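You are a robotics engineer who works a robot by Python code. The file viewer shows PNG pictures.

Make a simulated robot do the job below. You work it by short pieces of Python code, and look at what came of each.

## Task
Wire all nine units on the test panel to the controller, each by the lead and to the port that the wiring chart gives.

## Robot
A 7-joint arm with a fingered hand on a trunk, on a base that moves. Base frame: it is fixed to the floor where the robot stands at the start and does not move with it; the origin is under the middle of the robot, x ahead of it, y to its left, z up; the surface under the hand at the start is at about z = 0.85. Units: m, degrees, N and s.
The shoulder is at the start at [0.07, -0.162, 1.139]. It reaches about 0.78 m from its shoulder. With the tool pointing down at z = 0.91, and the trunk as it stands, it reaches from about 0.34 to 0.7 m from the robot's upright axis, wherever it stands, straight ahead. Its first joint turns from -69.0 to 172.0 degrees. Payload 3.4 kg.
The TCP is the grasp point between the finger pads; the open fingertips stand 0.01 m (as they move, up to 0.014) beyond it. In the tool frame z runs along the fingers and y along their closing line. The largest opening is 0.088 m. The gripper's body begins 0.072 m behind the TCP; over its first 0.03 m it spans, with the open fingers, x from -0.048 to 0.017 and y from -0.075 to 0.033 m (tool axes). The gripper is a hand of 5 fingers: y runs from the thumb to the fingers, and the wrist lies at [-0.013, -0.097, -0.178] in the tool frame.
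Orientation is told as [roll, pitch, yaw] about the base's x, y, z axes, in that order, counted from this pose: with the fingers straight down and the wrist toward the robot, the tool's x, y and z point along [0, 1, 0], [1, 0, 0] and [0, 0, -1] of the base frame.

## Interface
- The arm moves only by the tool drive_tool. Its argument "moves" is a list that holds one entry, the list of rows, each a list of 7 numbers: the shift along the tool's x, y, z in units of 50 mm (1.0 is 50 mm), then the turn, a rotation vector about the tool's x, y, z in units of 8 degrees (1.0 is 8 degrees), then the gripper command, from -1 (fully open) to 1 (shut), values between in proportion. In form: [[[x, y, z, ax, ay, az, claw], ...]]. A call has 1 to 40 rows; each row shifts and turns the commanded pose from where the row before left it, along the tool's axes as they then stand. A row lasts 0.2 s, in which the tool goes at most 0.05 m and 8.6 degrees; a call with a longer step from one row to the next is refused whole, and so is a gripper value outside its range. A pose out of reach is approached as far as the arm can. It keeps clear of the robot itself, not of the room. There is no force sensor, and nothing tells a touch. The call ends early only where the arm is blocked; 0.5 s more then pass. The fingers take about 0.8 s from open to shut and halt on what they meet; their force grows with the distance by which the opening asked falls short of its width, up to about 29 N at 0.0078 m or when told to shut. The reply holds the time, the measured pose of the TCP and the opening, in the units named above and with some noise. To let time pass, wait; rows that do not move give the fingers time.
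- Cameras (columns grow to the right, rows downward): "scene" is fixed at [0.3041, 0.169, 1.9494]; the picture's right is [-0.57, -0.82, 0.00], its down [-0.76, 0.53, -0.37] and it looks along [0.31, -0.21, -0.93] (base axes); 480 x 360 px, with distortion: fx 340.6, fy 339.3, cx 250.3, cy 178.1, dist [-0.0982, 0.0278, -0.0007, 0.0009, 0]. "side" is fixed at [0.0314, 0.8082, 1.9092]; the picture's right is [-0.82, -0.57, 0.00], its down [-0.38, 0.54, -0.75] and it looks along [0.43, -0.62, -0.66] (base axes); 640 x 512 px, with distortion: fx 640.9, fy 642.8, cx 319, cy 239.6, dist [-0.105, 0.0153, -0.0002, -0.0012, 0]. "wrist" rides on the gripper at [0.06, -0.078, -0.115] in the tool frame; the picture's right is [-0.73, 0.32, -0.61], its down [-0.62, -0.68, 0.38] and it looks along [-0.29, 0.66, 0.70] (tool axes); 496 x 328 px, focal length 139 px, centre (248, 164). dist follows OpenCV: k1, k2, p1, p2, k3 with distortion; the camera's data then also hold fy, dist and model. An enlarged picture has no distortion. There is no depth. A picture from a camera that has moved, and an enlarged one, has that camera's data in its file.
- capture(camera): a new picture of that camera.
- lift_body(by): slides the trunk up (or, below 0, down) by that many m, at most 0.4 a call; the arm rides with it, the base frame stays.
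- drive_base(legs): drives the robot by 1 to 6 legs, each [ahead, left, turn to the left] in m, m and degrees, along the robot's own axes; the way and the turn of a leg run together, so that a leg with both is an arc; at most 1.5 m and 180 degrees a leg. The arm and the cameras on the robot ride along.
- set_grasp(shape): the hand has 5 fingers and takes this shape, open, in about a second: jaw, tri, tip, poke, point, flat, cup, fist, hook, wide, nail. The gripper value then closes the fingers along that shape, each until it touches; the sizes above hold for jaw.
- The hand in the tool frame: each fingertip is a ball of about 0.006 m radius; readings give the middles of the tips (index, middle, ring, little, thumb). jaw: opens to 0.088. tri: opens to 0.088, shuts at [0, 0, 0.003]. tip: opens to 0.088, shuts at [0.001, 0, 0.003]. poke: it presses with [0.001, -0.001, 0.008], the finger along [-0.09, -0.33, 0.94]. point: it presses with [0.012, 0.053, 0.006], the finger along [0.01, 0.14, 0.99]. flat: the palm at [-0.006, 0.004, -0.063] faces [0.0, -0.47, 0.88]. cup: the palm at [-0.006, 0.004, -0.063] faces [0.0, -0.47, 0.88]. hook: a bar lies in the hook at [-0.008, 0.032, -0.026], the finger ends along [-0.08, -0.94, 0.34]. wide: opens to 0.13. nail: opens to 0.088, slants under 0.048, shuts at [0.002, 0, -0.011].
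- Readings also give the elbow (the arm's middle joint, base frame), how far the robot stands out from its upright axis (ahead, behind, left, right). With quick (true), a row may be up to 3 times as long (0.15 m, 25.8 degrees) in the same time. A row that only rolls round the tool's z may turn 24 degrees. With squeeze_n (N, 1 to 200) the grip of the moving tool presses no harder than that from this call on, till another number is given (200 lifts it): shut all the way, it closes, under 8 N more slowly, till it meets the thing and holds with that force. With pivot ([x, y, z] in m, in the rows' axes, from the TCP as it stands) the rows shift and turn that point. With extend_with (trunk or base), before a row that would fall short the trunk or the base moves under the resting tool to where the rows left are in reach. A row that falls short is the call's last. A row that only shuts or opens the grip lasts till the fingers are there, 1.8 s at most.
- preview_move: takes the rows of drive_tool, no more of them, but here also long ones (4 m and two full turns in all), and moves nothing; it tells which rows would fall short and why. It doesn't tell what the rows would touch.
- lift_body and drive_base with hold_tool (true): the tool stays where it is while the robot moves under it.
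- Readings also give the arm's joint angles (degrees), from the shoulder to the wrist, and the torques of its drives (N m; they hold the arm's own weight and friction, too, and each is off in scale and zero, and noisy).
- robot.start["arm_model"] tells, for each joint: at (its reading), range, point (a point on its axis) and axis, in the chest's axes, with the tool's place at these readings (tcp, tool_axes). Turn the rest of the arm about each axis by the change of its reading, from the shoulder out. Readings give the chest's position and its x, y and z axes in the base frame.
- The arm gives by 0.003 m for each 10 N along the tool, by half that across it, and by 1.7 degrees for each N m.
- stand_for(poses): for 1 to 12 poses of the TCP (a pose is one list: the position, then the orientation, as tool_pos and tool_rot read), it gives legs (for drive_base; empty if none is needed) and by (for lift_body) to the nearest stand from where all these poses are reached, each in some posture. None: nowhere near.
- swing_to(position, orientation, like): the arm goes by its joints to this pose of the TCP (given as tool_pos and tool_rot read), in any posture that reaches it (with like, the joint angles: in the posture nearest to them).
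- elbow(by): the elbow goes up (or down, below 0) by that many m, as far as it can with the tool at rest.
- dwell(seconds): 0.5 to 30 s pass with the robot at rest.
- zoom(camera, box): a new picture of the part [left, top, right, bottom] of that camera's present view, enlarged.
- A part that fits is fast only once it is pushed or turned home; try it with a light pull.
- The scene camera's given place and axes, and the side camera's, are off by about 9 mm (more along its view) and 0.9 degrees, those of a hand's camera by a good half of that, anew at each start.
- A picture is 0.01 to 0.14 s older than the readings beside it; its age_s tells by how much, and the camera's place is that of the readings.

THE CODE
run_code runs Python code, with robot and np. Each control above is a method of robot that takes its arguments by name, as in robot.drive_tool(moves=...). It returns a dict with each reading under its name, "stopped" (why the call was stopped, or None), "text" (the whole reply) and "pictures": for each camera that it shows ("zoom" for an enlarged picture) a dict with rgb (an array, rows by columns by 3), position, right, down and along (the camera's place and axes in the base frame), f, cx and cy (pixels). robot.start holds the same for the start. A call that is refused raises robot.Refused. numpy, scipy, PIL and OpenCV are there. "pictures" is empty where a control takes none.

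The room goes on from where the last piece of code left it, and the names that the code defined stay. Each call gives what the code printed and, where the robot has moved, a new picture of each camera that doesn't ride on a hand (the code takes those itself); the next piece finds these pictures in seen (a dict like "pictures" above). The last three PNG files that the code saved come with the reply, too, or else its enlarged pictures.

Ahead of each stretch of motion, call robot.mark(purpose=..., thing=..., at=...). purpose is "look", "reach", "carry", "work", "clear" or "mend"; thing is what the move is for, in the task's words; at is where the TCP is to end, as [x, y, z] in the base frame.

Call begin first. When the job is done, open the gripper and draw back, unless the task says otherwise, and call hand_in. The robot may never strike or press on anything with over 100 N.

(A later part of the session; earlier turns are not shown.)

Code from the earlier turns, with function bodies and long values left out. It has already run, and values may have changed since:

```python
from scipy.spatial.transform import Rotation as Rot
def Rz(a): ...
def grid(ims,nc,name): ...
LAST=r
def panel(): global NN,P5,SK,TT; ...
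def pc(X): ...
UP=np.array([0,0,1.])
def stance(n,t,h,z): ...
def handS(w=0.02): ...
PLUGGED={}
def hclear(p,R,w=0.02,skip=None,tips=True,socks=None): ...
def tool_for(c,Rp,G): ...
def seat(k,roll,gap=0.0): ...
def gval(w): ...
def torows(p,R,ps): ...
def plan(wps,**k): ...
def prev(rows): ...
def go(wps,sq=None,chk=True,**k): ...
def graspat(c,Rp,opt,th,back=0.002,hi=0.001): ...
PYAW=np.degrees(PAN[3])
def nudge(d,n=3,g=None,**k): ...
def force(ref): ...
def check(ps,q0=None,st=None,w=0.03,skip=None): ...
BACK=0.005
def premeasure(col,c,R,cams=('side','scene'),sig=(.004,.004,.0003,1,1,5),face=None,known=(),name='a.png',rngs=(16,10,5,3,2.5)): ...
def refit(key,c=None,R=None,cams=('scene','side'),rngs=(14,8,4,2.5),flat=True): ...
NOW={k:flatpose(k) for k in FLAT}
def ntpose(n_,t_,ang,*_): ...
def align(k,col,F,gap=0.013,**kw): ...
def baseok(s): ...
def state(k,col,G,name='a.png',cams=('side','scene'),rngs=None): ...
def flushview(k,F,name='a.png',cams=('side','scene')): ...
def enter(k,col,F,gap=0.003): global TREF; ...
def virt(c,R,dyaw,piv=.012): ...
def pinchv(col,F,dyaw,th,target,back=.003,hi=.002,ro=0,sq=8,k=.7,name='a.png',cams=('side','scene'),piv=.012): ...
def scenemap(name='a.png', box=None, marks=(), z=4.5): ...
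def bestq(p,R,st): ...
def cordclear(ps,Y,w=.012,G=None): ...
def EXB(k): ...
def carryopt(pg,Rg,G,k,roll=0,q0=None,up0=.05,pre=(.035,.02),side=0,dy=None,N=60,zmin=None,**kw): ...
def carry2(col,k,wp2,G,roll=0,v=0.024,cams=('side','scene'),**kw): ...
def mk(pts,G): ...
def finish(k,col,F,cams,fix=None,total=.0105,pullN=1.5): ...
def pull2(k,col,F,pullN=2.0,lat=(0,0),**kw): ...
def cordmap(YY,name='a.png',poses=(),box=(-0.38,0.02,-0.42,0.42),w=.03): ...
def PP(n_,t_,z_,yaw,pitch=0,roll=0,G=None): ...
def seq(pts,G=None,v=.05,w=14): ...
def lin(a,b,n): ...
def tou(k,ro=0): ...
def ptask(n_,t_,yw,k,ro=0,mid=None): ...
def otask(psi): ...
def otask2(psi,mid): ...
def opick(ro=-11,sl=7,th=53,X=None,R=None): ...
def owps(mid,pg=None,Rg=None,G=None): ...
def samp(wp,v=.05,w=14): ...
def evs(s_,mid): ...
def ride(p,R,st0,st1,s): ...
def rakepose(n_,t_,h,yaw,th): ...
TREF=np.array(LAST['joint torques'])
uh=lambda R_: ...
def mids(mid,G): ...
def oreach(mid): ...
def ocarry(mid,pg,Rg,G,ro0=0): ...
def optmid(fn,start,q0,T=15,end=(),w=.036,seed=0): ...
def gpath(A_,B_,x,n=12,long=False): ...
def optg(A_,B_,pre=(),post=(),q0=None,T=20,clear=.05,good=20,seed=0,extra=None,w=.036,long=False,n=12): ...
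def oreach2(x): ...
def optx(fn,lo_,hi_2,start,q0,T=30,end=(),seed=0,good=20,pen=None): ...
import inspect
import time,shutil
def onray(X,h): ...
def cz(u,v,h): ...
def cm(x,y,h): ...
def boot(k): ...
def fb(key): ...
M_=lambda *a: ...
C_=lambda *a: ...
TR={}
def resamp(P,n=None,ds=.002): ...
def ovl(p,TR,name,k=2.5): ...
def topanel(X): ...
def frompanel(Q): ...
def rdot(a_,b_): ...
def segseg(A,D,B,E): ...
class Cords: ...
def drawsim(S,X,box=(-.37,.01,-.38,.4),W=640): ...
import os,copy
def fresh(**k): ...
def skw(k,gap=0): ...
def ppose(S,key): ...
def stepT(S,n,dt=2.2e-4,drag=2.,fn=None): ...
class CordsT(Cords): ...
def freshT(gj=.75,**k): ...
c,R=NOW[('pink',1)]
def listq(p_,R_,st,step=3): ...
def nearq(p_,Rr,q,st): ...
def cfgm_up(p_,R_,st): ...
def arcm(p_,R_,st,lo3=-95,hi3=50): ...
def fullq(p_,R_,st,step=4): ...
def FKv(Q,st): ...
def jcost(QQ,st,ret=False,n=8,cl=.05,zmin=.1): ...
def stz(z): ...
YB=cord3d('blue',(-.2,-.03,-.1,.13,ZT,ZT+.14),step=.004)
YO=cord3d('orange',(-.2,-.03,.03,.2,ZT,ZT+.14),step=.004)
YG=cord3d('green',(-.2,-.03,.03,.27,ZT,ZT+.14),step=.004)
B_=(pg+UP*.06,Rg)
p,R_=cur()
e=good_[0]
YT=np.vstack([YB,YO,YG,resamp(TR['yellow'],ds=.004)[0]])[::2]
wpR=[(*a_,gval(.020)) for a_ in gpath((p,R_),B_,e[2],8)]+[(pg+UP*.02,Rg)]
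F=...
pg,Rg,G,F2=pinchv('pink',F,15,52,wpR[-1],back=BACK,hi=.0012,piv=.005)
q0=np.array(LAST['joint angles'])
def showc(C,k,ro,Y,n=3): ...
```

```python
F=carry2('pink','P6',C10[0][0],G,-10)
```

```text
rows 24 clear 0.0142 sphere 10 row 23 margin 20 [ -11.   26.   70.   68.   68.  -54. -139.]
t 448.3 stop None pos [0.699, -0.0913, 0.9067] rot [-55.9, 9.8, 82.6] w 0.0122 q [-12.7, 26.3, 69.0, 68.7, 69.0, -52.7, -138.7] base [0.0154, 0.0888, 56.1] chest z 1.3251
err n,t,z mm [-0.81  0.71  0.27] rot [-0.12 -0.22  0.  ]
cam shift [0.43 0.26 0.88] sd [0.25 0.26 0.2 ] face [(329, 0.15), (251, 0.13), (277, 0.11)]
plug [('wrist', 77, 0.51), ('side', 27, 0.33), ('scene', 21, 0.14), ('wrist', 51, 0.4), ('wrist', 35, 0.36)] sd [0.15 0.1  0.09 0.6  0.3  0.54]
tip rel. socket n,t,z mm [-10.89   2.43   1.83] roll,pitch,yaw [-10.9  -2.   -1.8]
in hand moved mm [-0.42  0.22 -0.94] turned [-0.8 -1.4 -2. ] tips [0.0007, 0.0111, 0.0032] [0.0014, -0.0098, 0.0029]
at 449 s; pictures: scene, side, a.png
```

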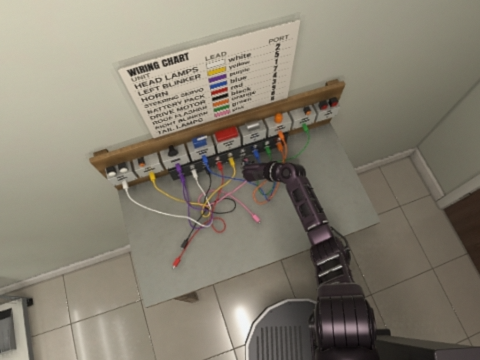

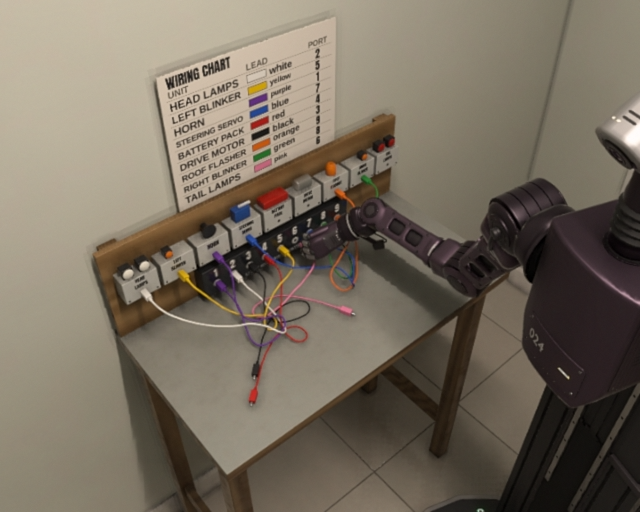

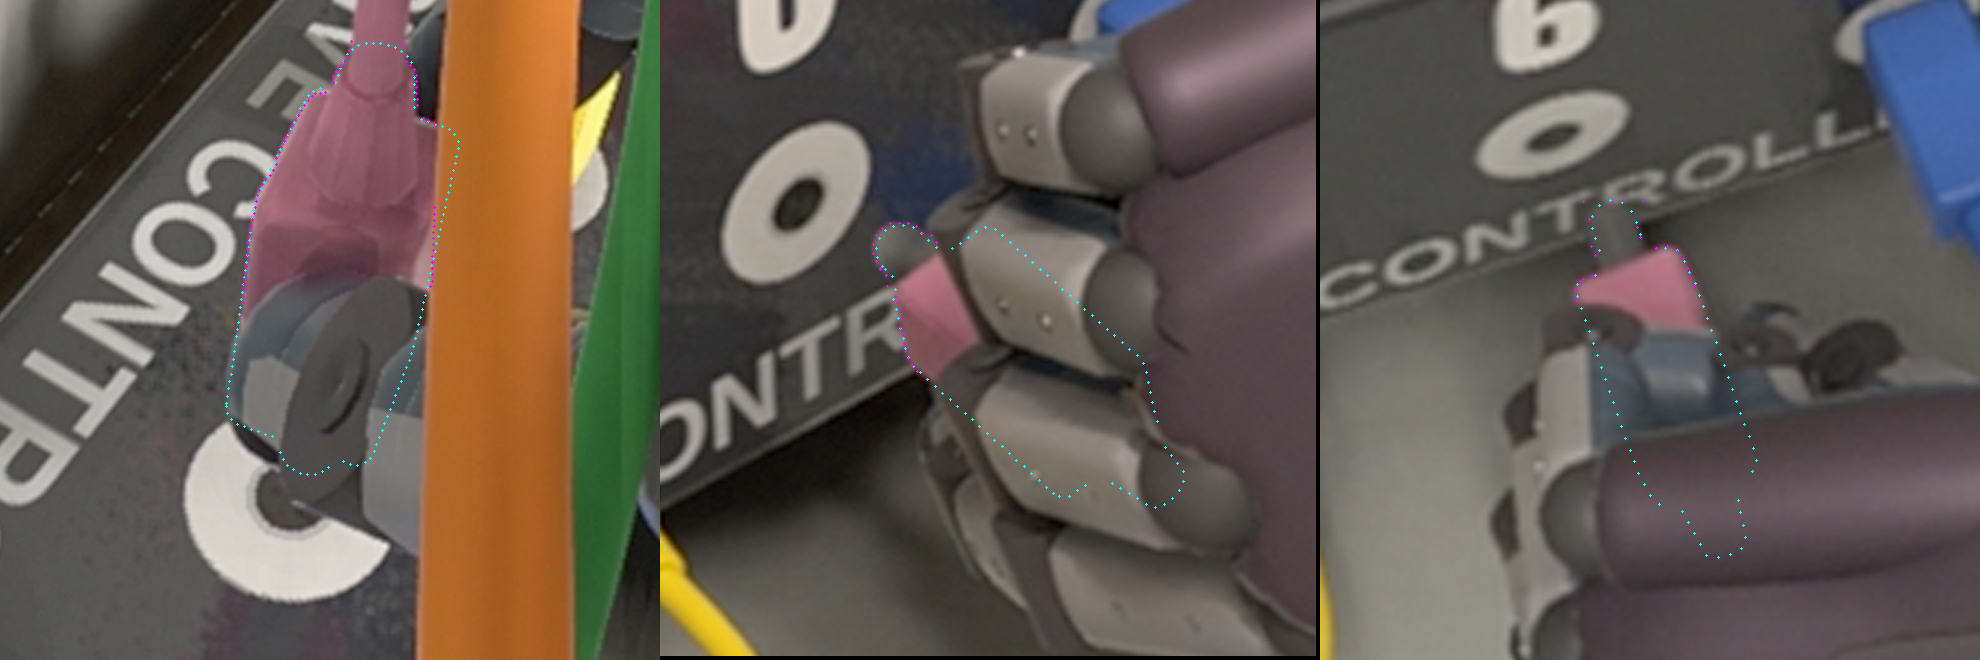

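```python
F=align('P6','pink',F,gap=0.0135,cams=('side','scene'),extra=EXB('P6'),sig=(.0004,.0004,.0004,3,3,3))
```

```text
t 449.7 stop None pos [0.7055, -0.0908, 0.9069] rot [-54.2, 9.4, 84.7] w 0.0122 q [-12.1, 29.4, 68.4, 64.1, 70.6, -54.7, -140.0] base [0.0154, 0.0888, 56.1] chest z 1.3251
cam shift [ 0.01 -0.79  1.  ] sd [0.23 0.24 0.18] face [(340, 0.14), (484, 0.11), (270, 0.11)]
plug [('wrist', 87, 0.34), ('side', 26, 0.31), ('scene', 13, 0.16), ('wrist', 47, 0.29), ('wrist', 42, 0.22)] sd [0.16 0.09 0.08 0.49 0.28 0.57]
tip rel. socket n,t,z mm [-3.61 -0.77 -0.08] roll,pitch,yaw [-7.2 -0.6  0.2]
in hand moved mm [-0.12 -0.03  0.3 ] turned [ 3.5 -0.4  0.2] tips [0.0007, 0.0111, 0.0032] [0.0014, -0.0098, 0.0029]
at 450 s; pictures: scene, side, a.png
```

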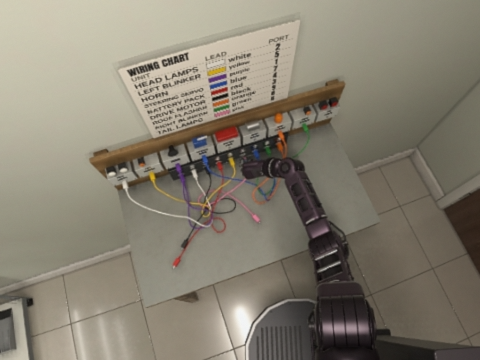

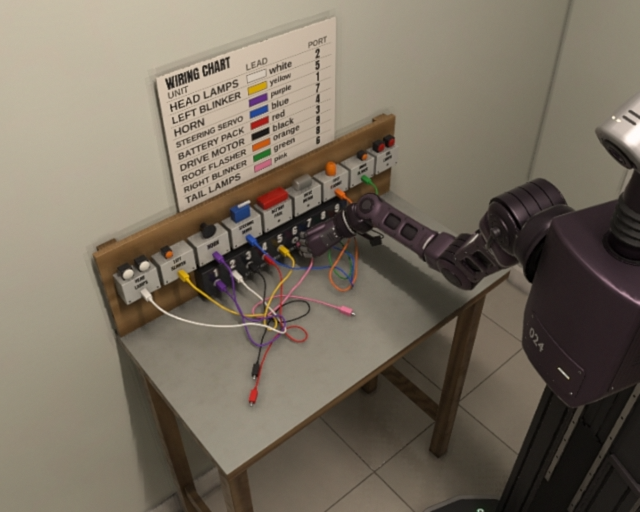

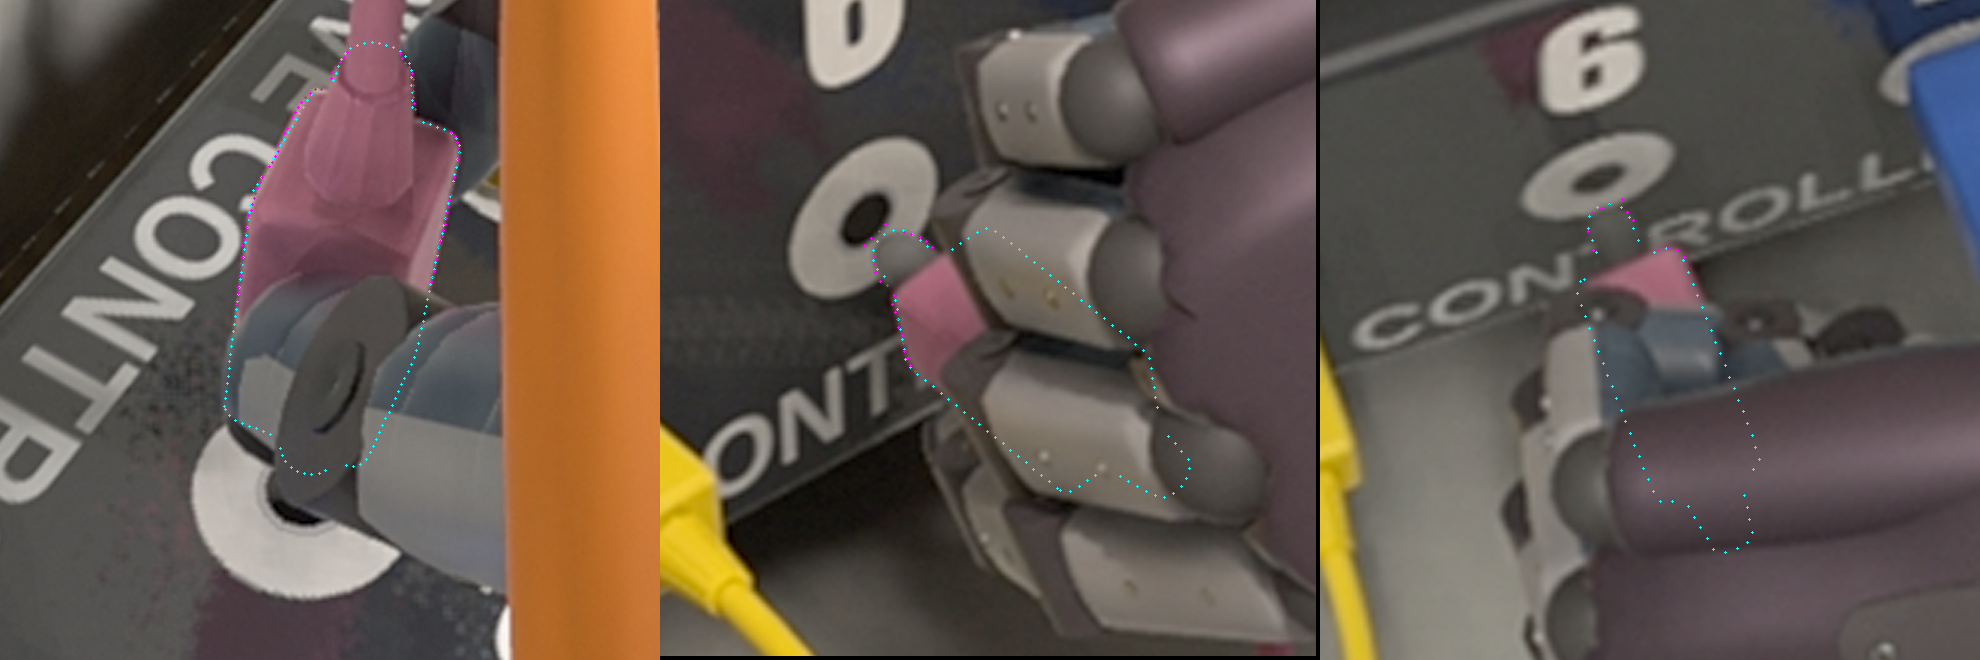

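```python
G,ro=enter('P6','pink',F);F=state('P6','pink',G,cams=('side','scene'))
```

```text
t 451.0 stop None pos [0.7137, -0.095, 0.906] rot [-53.4, 9.5, 84.9] w 0.0126 q [-11.2, 31.9, 68.0, 60.3, 71.0, -55.0, -140.9] base [0.0153, 0.0889, 56.1] chest z 1.326
force [4.7 0.3 0.1] tips [0.0007, 0.0111, 0.0032] [0.0014, -0.0088, 0.0015]
front by hand n,t,z [-5.47  0.52 -0.38]
front by sight [-6.77  0.05  0.11] rpy [-6.4 -1.8  1.2] [93, 11, 6, 37, 58]
at 451 s; pictures: scene, side, a.png
```

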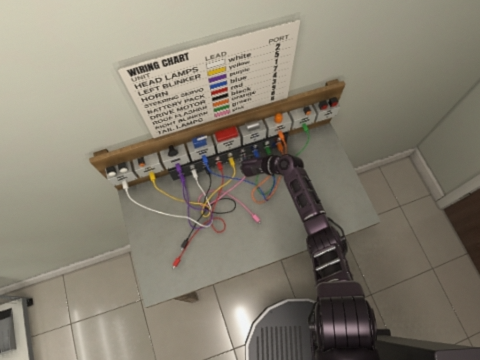

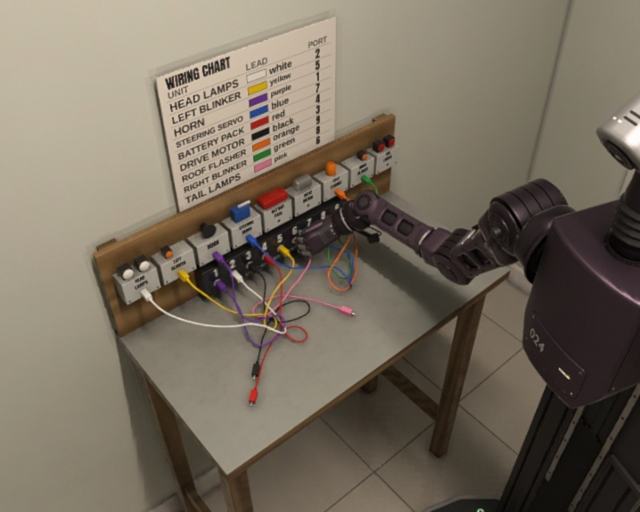

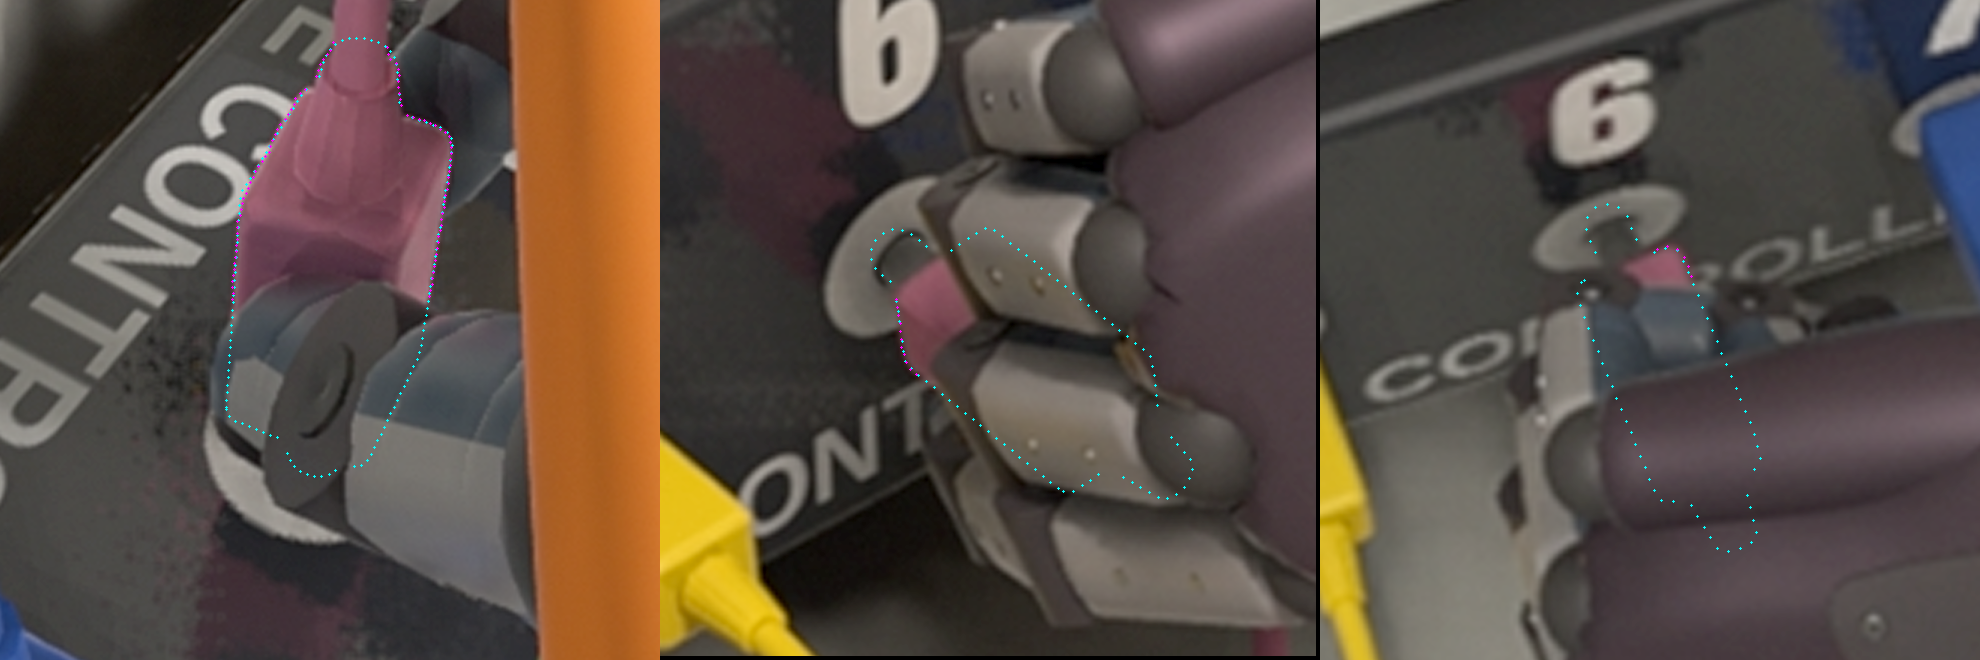

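```python
F,ok=finish('P6','pink',F,('side','scene'),total=.009);print(ok)
```

```text
fix [-0.4879  0.5525]
t 451.8 stop None pos [0.7165, -0.0957, 0.9062] rot [-53.3, 9.4, 84.9] w 0.0111 q [-10.4, 33.0, 67.8, 58.0, 71.3, -54.9, -141.8] base [0.0153, 0.0889, 56.1] chest z 1.3245
force [ 9.8 -0.  -0.5] tips [0.0007, 0.0111, 0.0032] [0.0018, -0.0083, 0.0016]
front by hand n,t,z [-3.12 -0.55  0.17]
front by sight [-4.36 -0.42  0.11] rpy [-5.2 -1.4 -0.8] [83, 3, 4, 30, 48]
pinch in plug frame [-3.  -2.9  1.2]
fix [0.8674 0.5417]
t 453.0 stop None pos [0.7216, -0.0987, 0.9067] rot [-53.1, 9.3, 85.2] w 0.0111 q [-9.5, 34.9, 67.7, 54.5, 72.1, -55.0, -143.6] base [0.0153, 0.0889, 56.1] chest z 1.3249
force [17.9  0.9 -2.9] tips [0.0007, 0.0111, 0.0032] [0.0021, -0.0077, 0.0009]
front by hand n,t,z [0.86 0.48 0.68]
front by sight [-1.78  0.85  0.86] rpy [-6.  -0.1  0.5] [92, 0, 0, 39, 62]
pinch in plug frame [-0.4 -2.1  0.8]
True
at 453 s; pictures: scene, side, c.png, a.png
```

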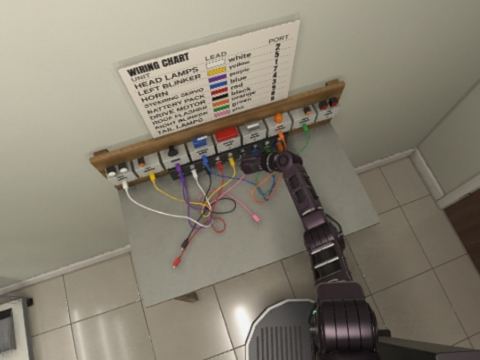

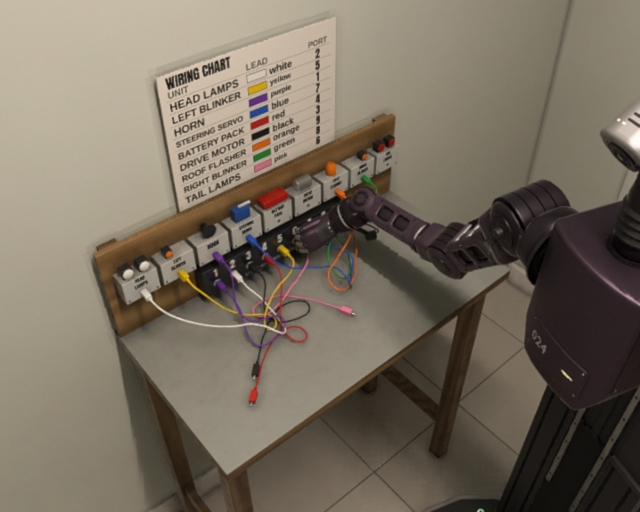

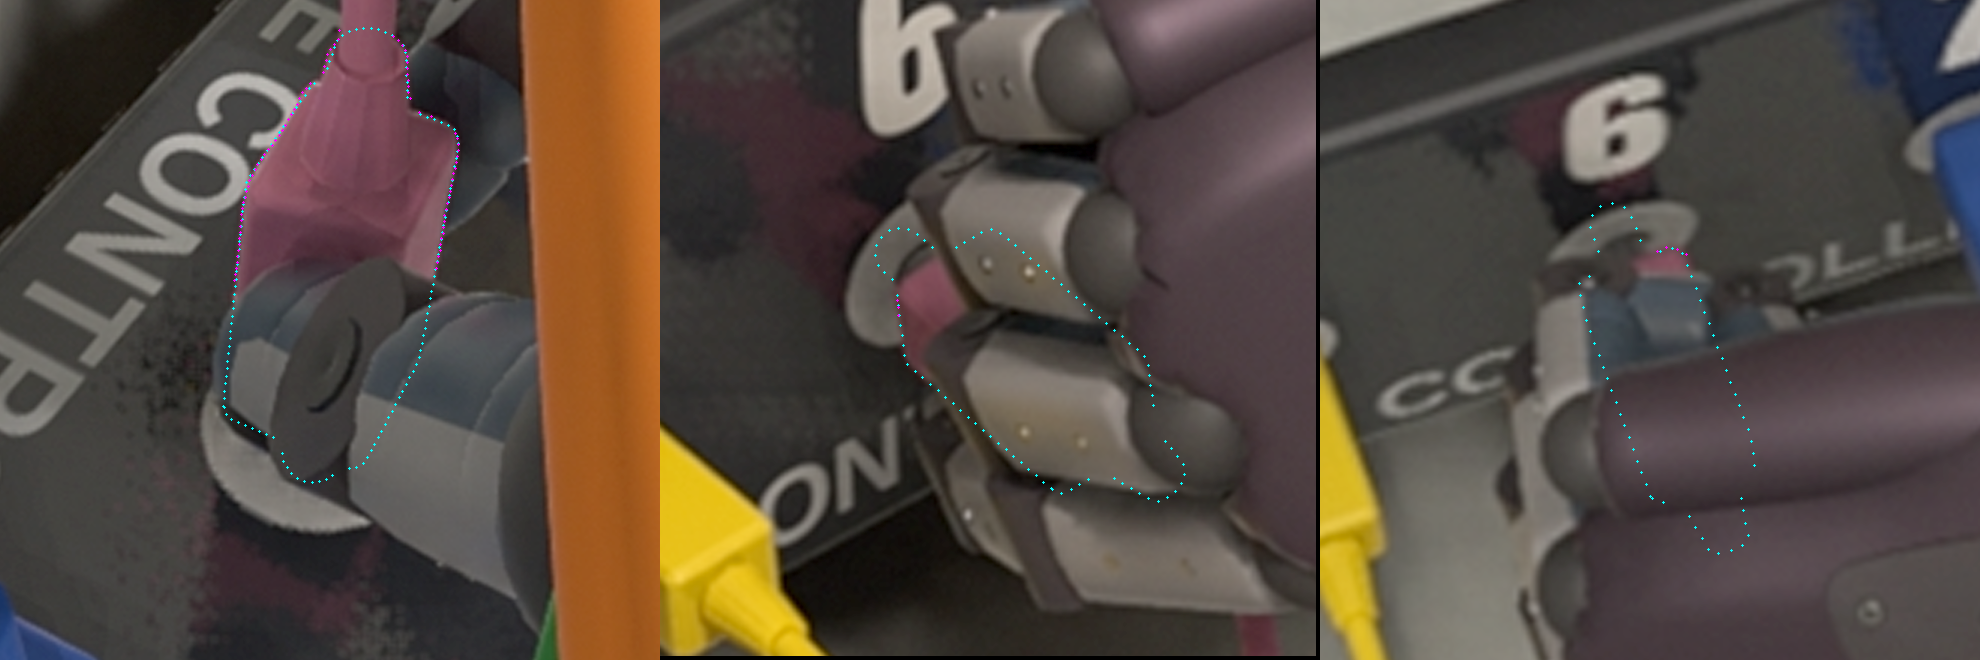

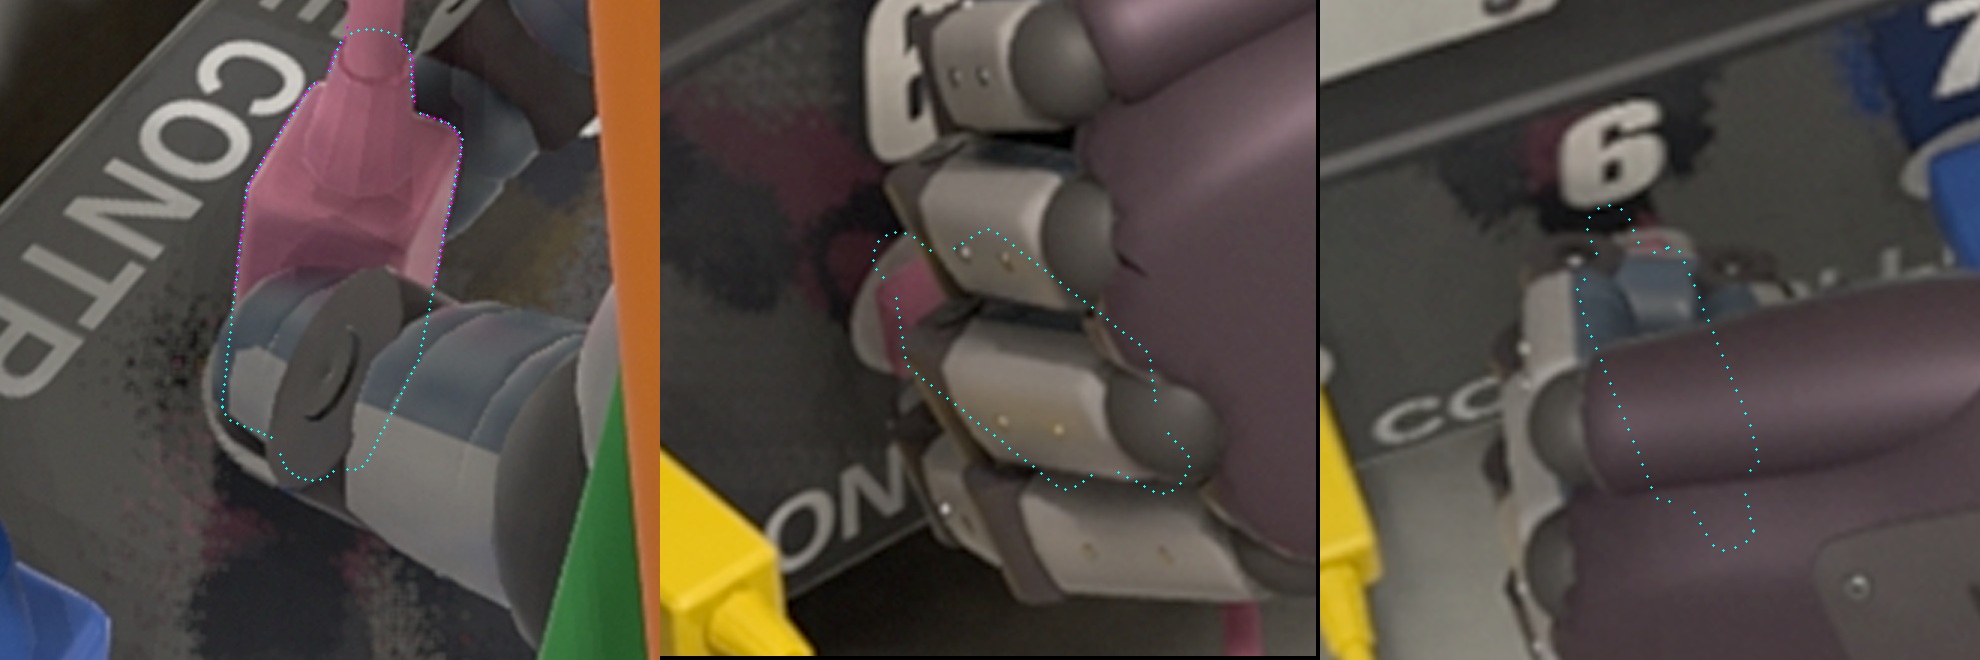

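```python
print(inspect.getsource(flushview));flushview('P6',-6)
```

```text
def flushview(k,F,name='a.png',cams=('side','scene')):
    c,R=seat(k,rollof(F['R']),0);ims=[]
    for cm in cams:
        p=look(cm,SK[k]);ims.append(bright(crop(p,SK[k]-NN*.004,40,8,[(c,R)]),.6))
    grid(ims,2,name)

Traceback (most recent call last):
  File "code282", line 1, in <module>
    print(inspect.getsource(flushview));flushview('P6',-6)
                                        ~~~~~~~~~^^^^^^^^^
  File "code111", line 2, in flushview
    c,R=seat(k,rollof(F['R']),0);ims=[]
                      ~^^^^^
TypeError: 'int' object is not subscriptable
at 453 s; pictures: none, as the robot has not moved
```

```python
flushview('P6',F)
```

```text
at 453 s; pictures: a.png
```

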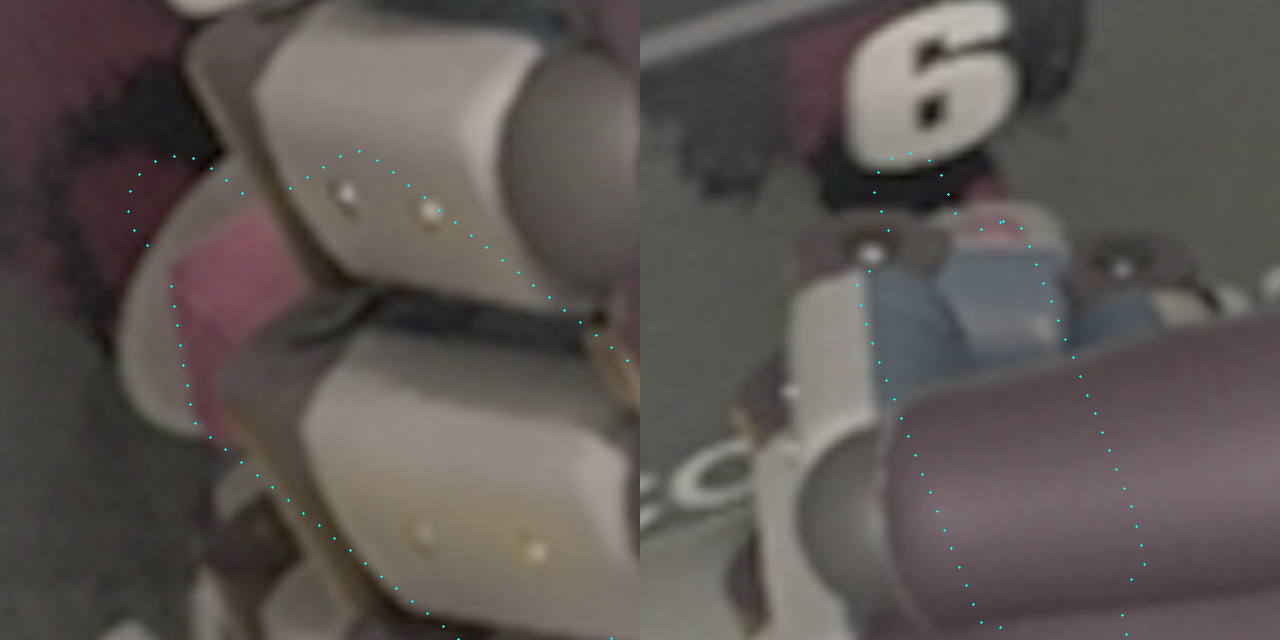

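```python
F=pull2('P6','pink',F,pullN=1.5,lat=(-.001,0),cams=('side','scene'),name='b.png');flushview('P6',F)
```

```text
t 454.2 stop None pos [0.7199, -0.0983, 0.9061] rot [-53.5, 9.3, 84.8] w 0.0103 q [-10.5, 33.1, 67.8, 58.2, 71.5, -54.7, -141.8] base [0.0156, 0.0888, 56.1] chest z 1.3249
pull force [-0.   0.9 -0.4]
front by hand n,t,z [-0.31  0.65  1.7 ]
front by sight [-0.94 -0.12  0.43] rpy [-5.8 -0.2  1. ] [84, 1, 4, 38, 67]
at 454 s; pictures: scene, side, b.png, a.png
```

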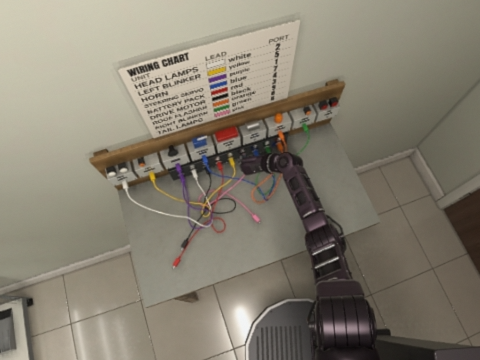

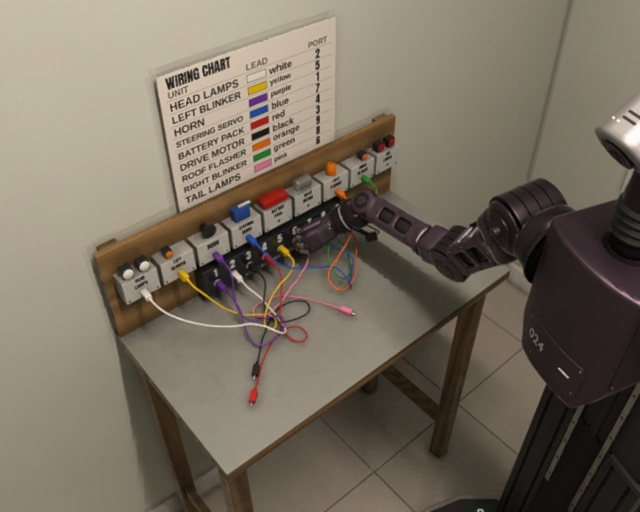

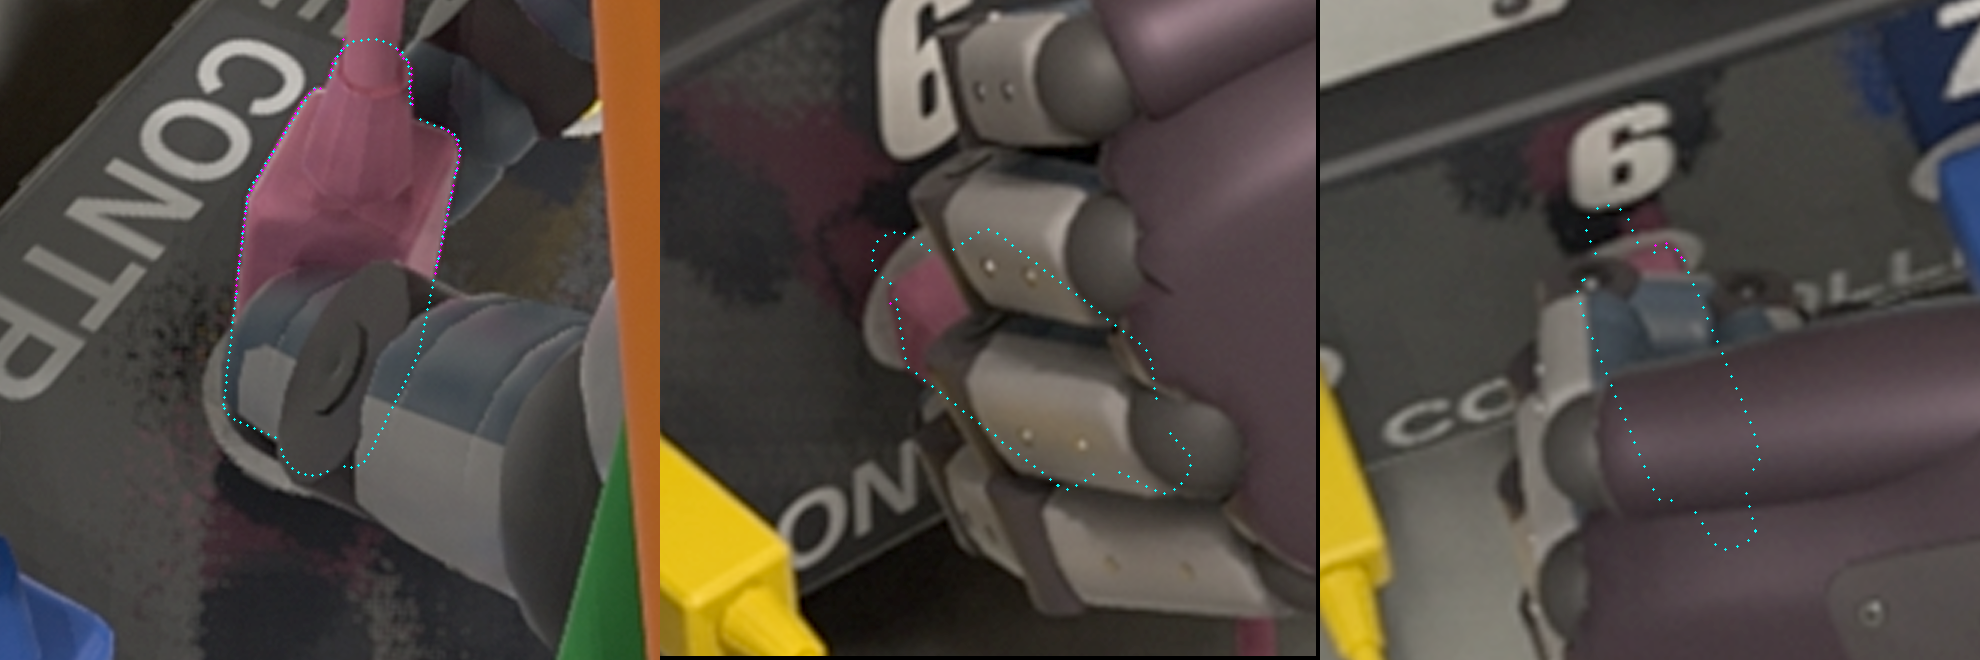

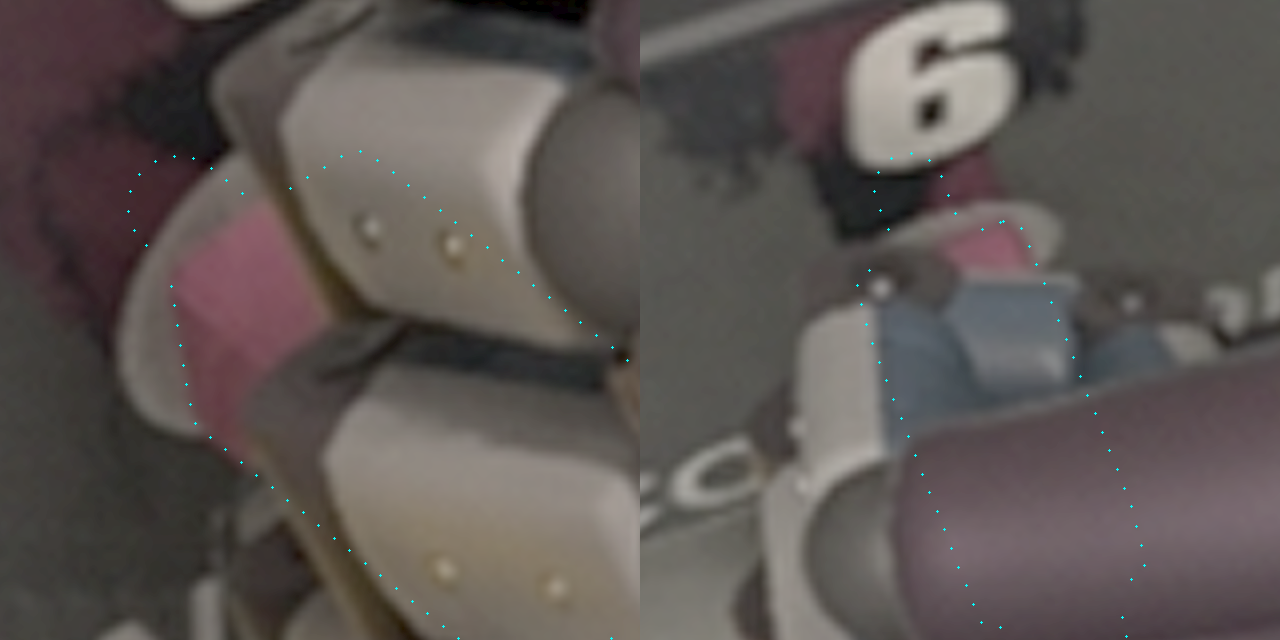

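```python
nudge(-NN*.0013-TT*.0003,2); print(force(TREF)); flushview('P6',F)
scenemap('b.png',(-0.33,0.0,-0.32,0.2))
```

```text
t 454.9 stop None pos [0.7194, -0.0982, 0.9063] rot [-53.5, 9.4, 84.7] w 0.0104 q [-10.8, 32.7, 67.8, 59.0, 71.2, -54.6, -141.4] base [0.0155, 0.0888, 56.1] chest z 1.3257
[-4.7  0.4  1.5]
at 455 s; pictures: scene, side, a.png, b.png
```

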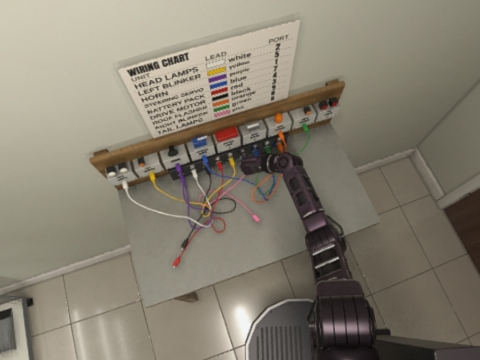

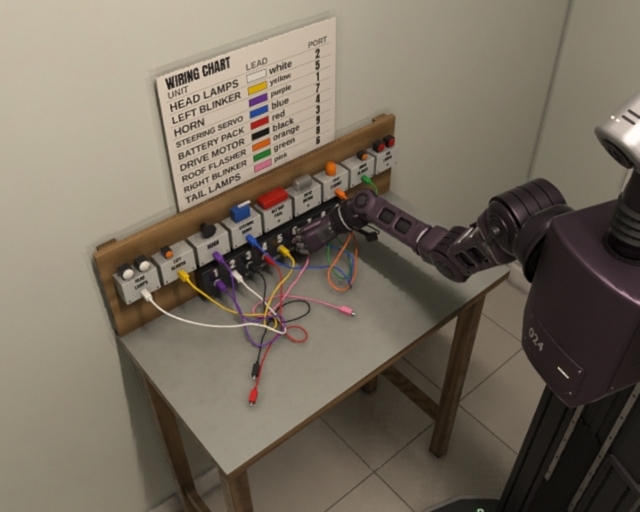

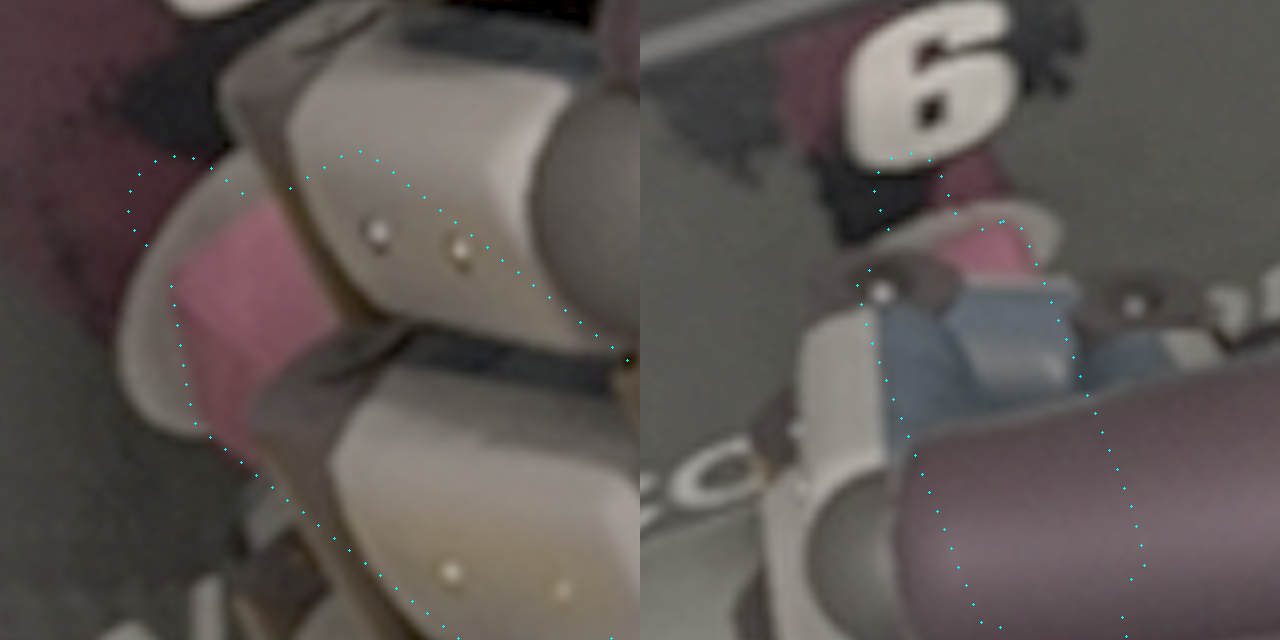

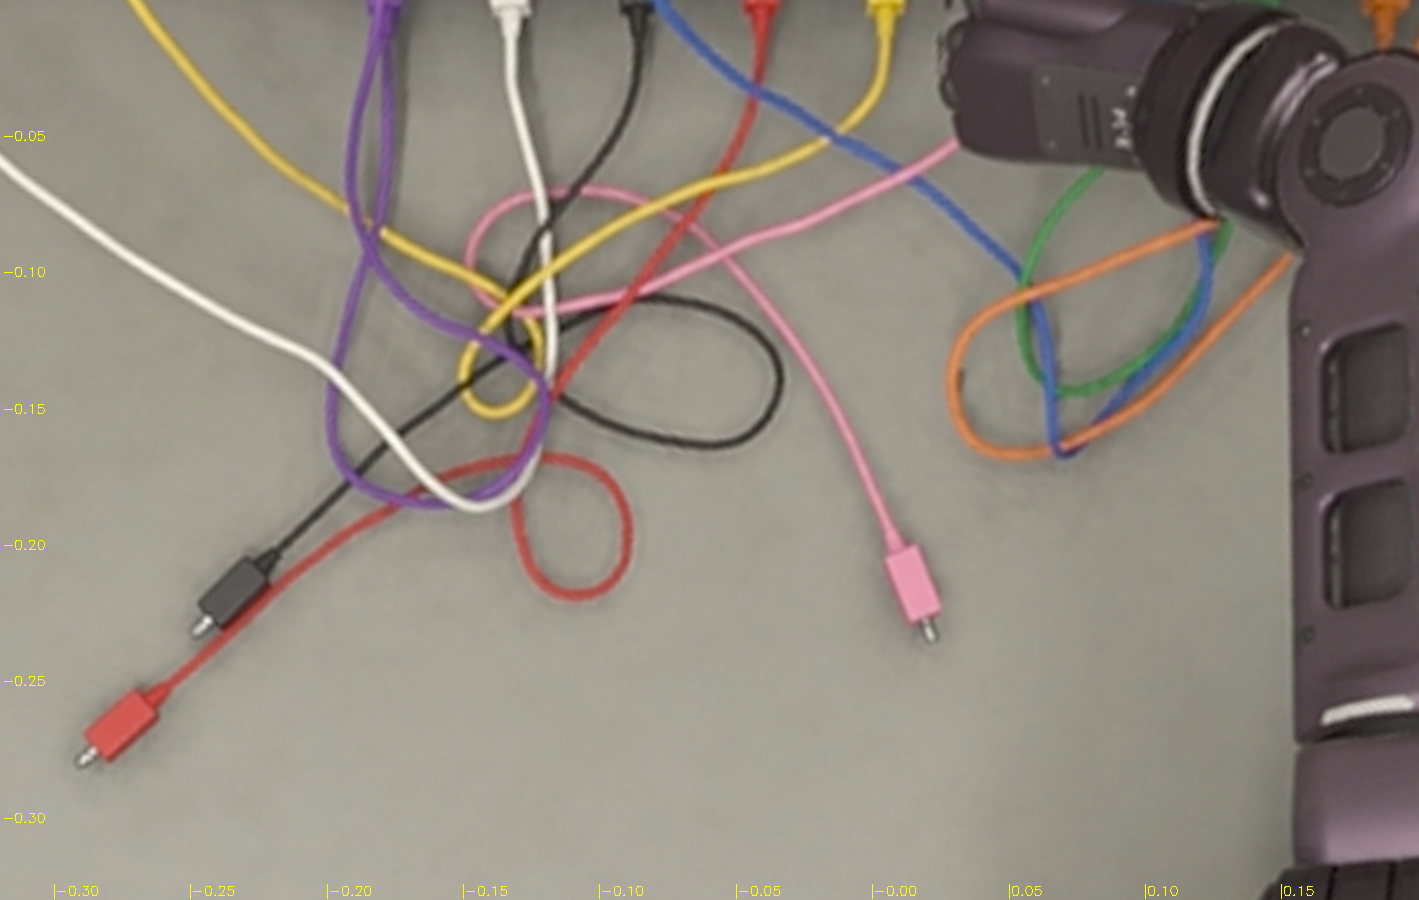

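```python
PLUGGED['P6']='pink';ims=refit(('pink',0),*ntpose(-.214,.015,-157));grid(ims,2,'a.png')
c,R=NOW[('pink',0)];SO=list(PLUGGED)+['U5','U6']
for dy_ in (0,10,20):
    for th in (44,52):
        cv,Rv=virt(c,R,dy_,.005);a_,b_,G_=graspat(cv,Rv,'B',th,BACK,.0012);out=[]
        for n_ in (-.56,-.64,-.74):
            for t_ in np.arange(-.5,.41,.1):
                if not baseok((n_-.001,t_)):continue
                for h_ in range(30,181,15):
                    for z_ in (1.2,1.3,1.38,1.45):
                        m,q=bestq(a_,b_,stance(n_,t_,h_,z_))
                        if m>8:out.append((m,n_,round(float(t_),2),h_,z_,q))
        out.sort(reverse=True);H=handS(.02);Xh=topanel(a_+H[:,:3]@b_.T);print(dy_,th,len(out),np.round(hclear(a_,b_,.02,tips=False,socks=SO),3),'cam',Xh[22].round(3),'wrist',Xh[21].round(3))
        for o_ in out[:1]+[x for x in out if x[2]>-.15][:2]+[x for x in out if x[5][2]>50 and x[2]>-.25][:1]:print('    ',o_)
```

```text
('pink', 0) n,t,z [-0.216   0.0141  0.8586] rpy [   0.2    0.1 -173.7] rel yaw -159 moved 2.2 [86, 134]
0 44 263 [0.009 1.   ] cam [-0.117 -0.117  0.06 ] wrist [-0.139 -0.119  0.147]
     (46, -0.56, -0.1, 105, 1.38, [-16, 66, -101, 76, -41, 28, -72])
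     (46, -0.56, -0.1, 105, 1.38, [-16, 66, -101, 76, -41, 28, -72])
     (46, -0.56, -0.1, 105, 1.3, [-20, 80, -100, 96, -50, 22, -66])
     (38, -0.56, -0.0, 135, 1.2, [110, 103, 109, 100, 22, 31, -134])
0 52 199 [0.007 1.   ] cam [-0.112 -0.119  0.041] wrist [-0.122 -0.126  0.129]
     (45, -0.64, -0.2, 105, 1.2, [123, 102, 97, 79, -6, 33, -126])
     (43, -0.56, -0.1, 120, 1.2, [125, 102, 96, 99, 5, 25, -129])
     (42, -0.56, -0.1, 105, 1.38, [-14, 62, -104, 67, -31, 39, -86])
     (45, -0.64, -0.2, 105, 1.2, [123, 102, 97, 79, -6, 33, -126])
10 44 321 [0.009 1.   ] cam [-0.141 -0.131  0.06 ] wrist [-0.163 -0.13   0.147]
     (49, -0.56, -0.1, 105, 1.38, [-17, 67, -96, 82, -71, 28, -50])
     (49, -0.56, -0.1, 105, 1.38, [-17, 67, -96, 82, -71, 28, -50])
     (46, -0.56, -0.0, 120, 1.38, [-20, 66, -94, 77, -40, 31, -71])
     (39, -0.74, -0.2, 105, 1.2, [112, 105, 108, 63, -6, 35, -131])
10 52 249 [0.007 1.   ] cam [-0.136 -0.134  0.041] wrist [-0.147 -0.139  0.129]
     (45, -0.56, -0.1, 105, 1.38, [-12, 64, -101, 74, -54, 36, -69])
     (45, -0.56, -0.1, 105, 1.38, [-12, 64, -101, 74, -54, 36, -69])
     (44, -0.56, -0.1, 105, 1.3, [-12, 78, -103, 95, 116, -30, 120])
     (42, -0.56, -0.0, 135, 1.2, [126, 101, 95, 100, 10, 29, -130])
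20 44 366 [0.009 1.   ] cam [-0.167 -0.141  0.06 ] wrist [-0.188 -0.136  0.147]
     (49, -0.56, -0.1, 105, 1.38, [-14, 67, -97, 87, -95, 32, -31])
     (49, -0.56, -0.1, 105, 1.38, [-14, 67, -97, 87, -95, 32, -31])
     (48, -0.56, -0.0, 120, 1.38, [-14, 67, -99, 83, -62, 28, -53])
     (45, -0.64, 0.1, 135, 1.2, [125, 92, 97, 90, 4, 34, -123])
20 52 310 [0.007 1.   ] cam [-0.163 -0.145  0.041] wrist [-0.174 -0.148  0.129]
     (46, -0.64, -0.1, 105, 1.3, [-20, 79, -96, 84, 114, -35, 109])
     (46, -0.64, -0.1, 105, 1.3, [-20, 79, -96, 84, 114, -35, 109])
     (45, -0.64, -0.1, 120, 1.2, [120, 100, 102, 94, -24, 18, -112])
     (45, -0.64, -0.1, 120, 1.2, [120, 100, 102, 94, -24, 18, -112])
at 455 s; pictures: a.png
```

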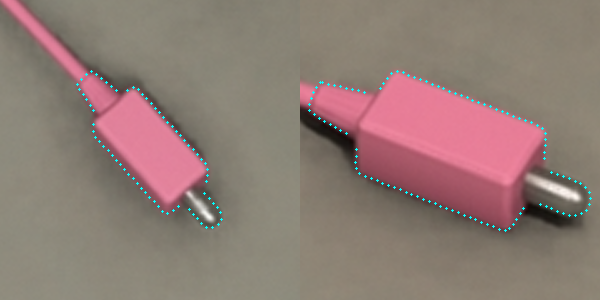

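```python
c0now=NOW[('pink',0)];NOW[('pink',0)]=ntpose(-.2072,-.0015,-126);t0=time.time()
S6=freshT(EI=6e-5,mu=.5,mut=.45);NOW[('pink',0)]=c0now
S6.move(('pink',1),[(-.21,-.04,.05,-120),(-.13,.02,.10,-60),(-.07,.044,.10,0),skw('P6',.02),skw('P6')],v=.1);S6.step(2000);print(np.round(ppose(S6,('pink',0)),3))
S6.move(('pink',0),[(-.216,.014,.006,-159)],v=.05);S6.free(('pink',0));S6.step(2000);print(np.round(ppose(S6,('pink',0)),3));ims=[drawsim(S6,S6.X,(-.37,.01,-.33,.2))]
SN={}
for nm,w_ in dict(a=[(-.216,.014,.012,-159),(-.25,.09,.012,-105),(-.25,.09,.006,-100)],b=[(-.216,.014,.012,-159),(-.27,.07,.012,-100),(-.265,.06,.006,-85)],c=[(-.216,.014,.012,-159),(-.24,.12,.012,-100),(-.235,.115,.006,-90)]).items():
    S=copy.deepcopy(S6);log=[];S.move(('pink',0),w_,v=.08,log=log);S.free(('pink',0));S.step(5000);print(nm,np.round(ppose(S,('pink',0)),3),np.round(ppose(S,('black',1)),3),np.round(log,2).T[1],time.time()-t0);SN[nm]=S;ims.append(drawsim(S,S.X,(-.37,.01,-.33,.2)))
grid(ims,2,'a.png')
```

```text
[  -0.212   -0.008    0.006 -169.376]
[  -0.216    0.014    0.006 -159.007]
a [  -0.255    0.085    0.006 -141.217] [ -0.219  -0.232   0.006 132.592] [0.11 0.12 0.11 0.11] 17.839254140853882
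b [  -0.273    0.052    0.006 -158.811] [ -0.218  -0.232   0.006 132.271] [0.11 0.14 0.1  0.1 ] 24.243245124816895
c [  -0.241    0.111    0.006 -131.966] [ -0.218  -0.232   0.006 132.37 ] [0.1  0.11 0.1  0.1 ] 30.53865671157837
at 455 s; pictures: a.png
```

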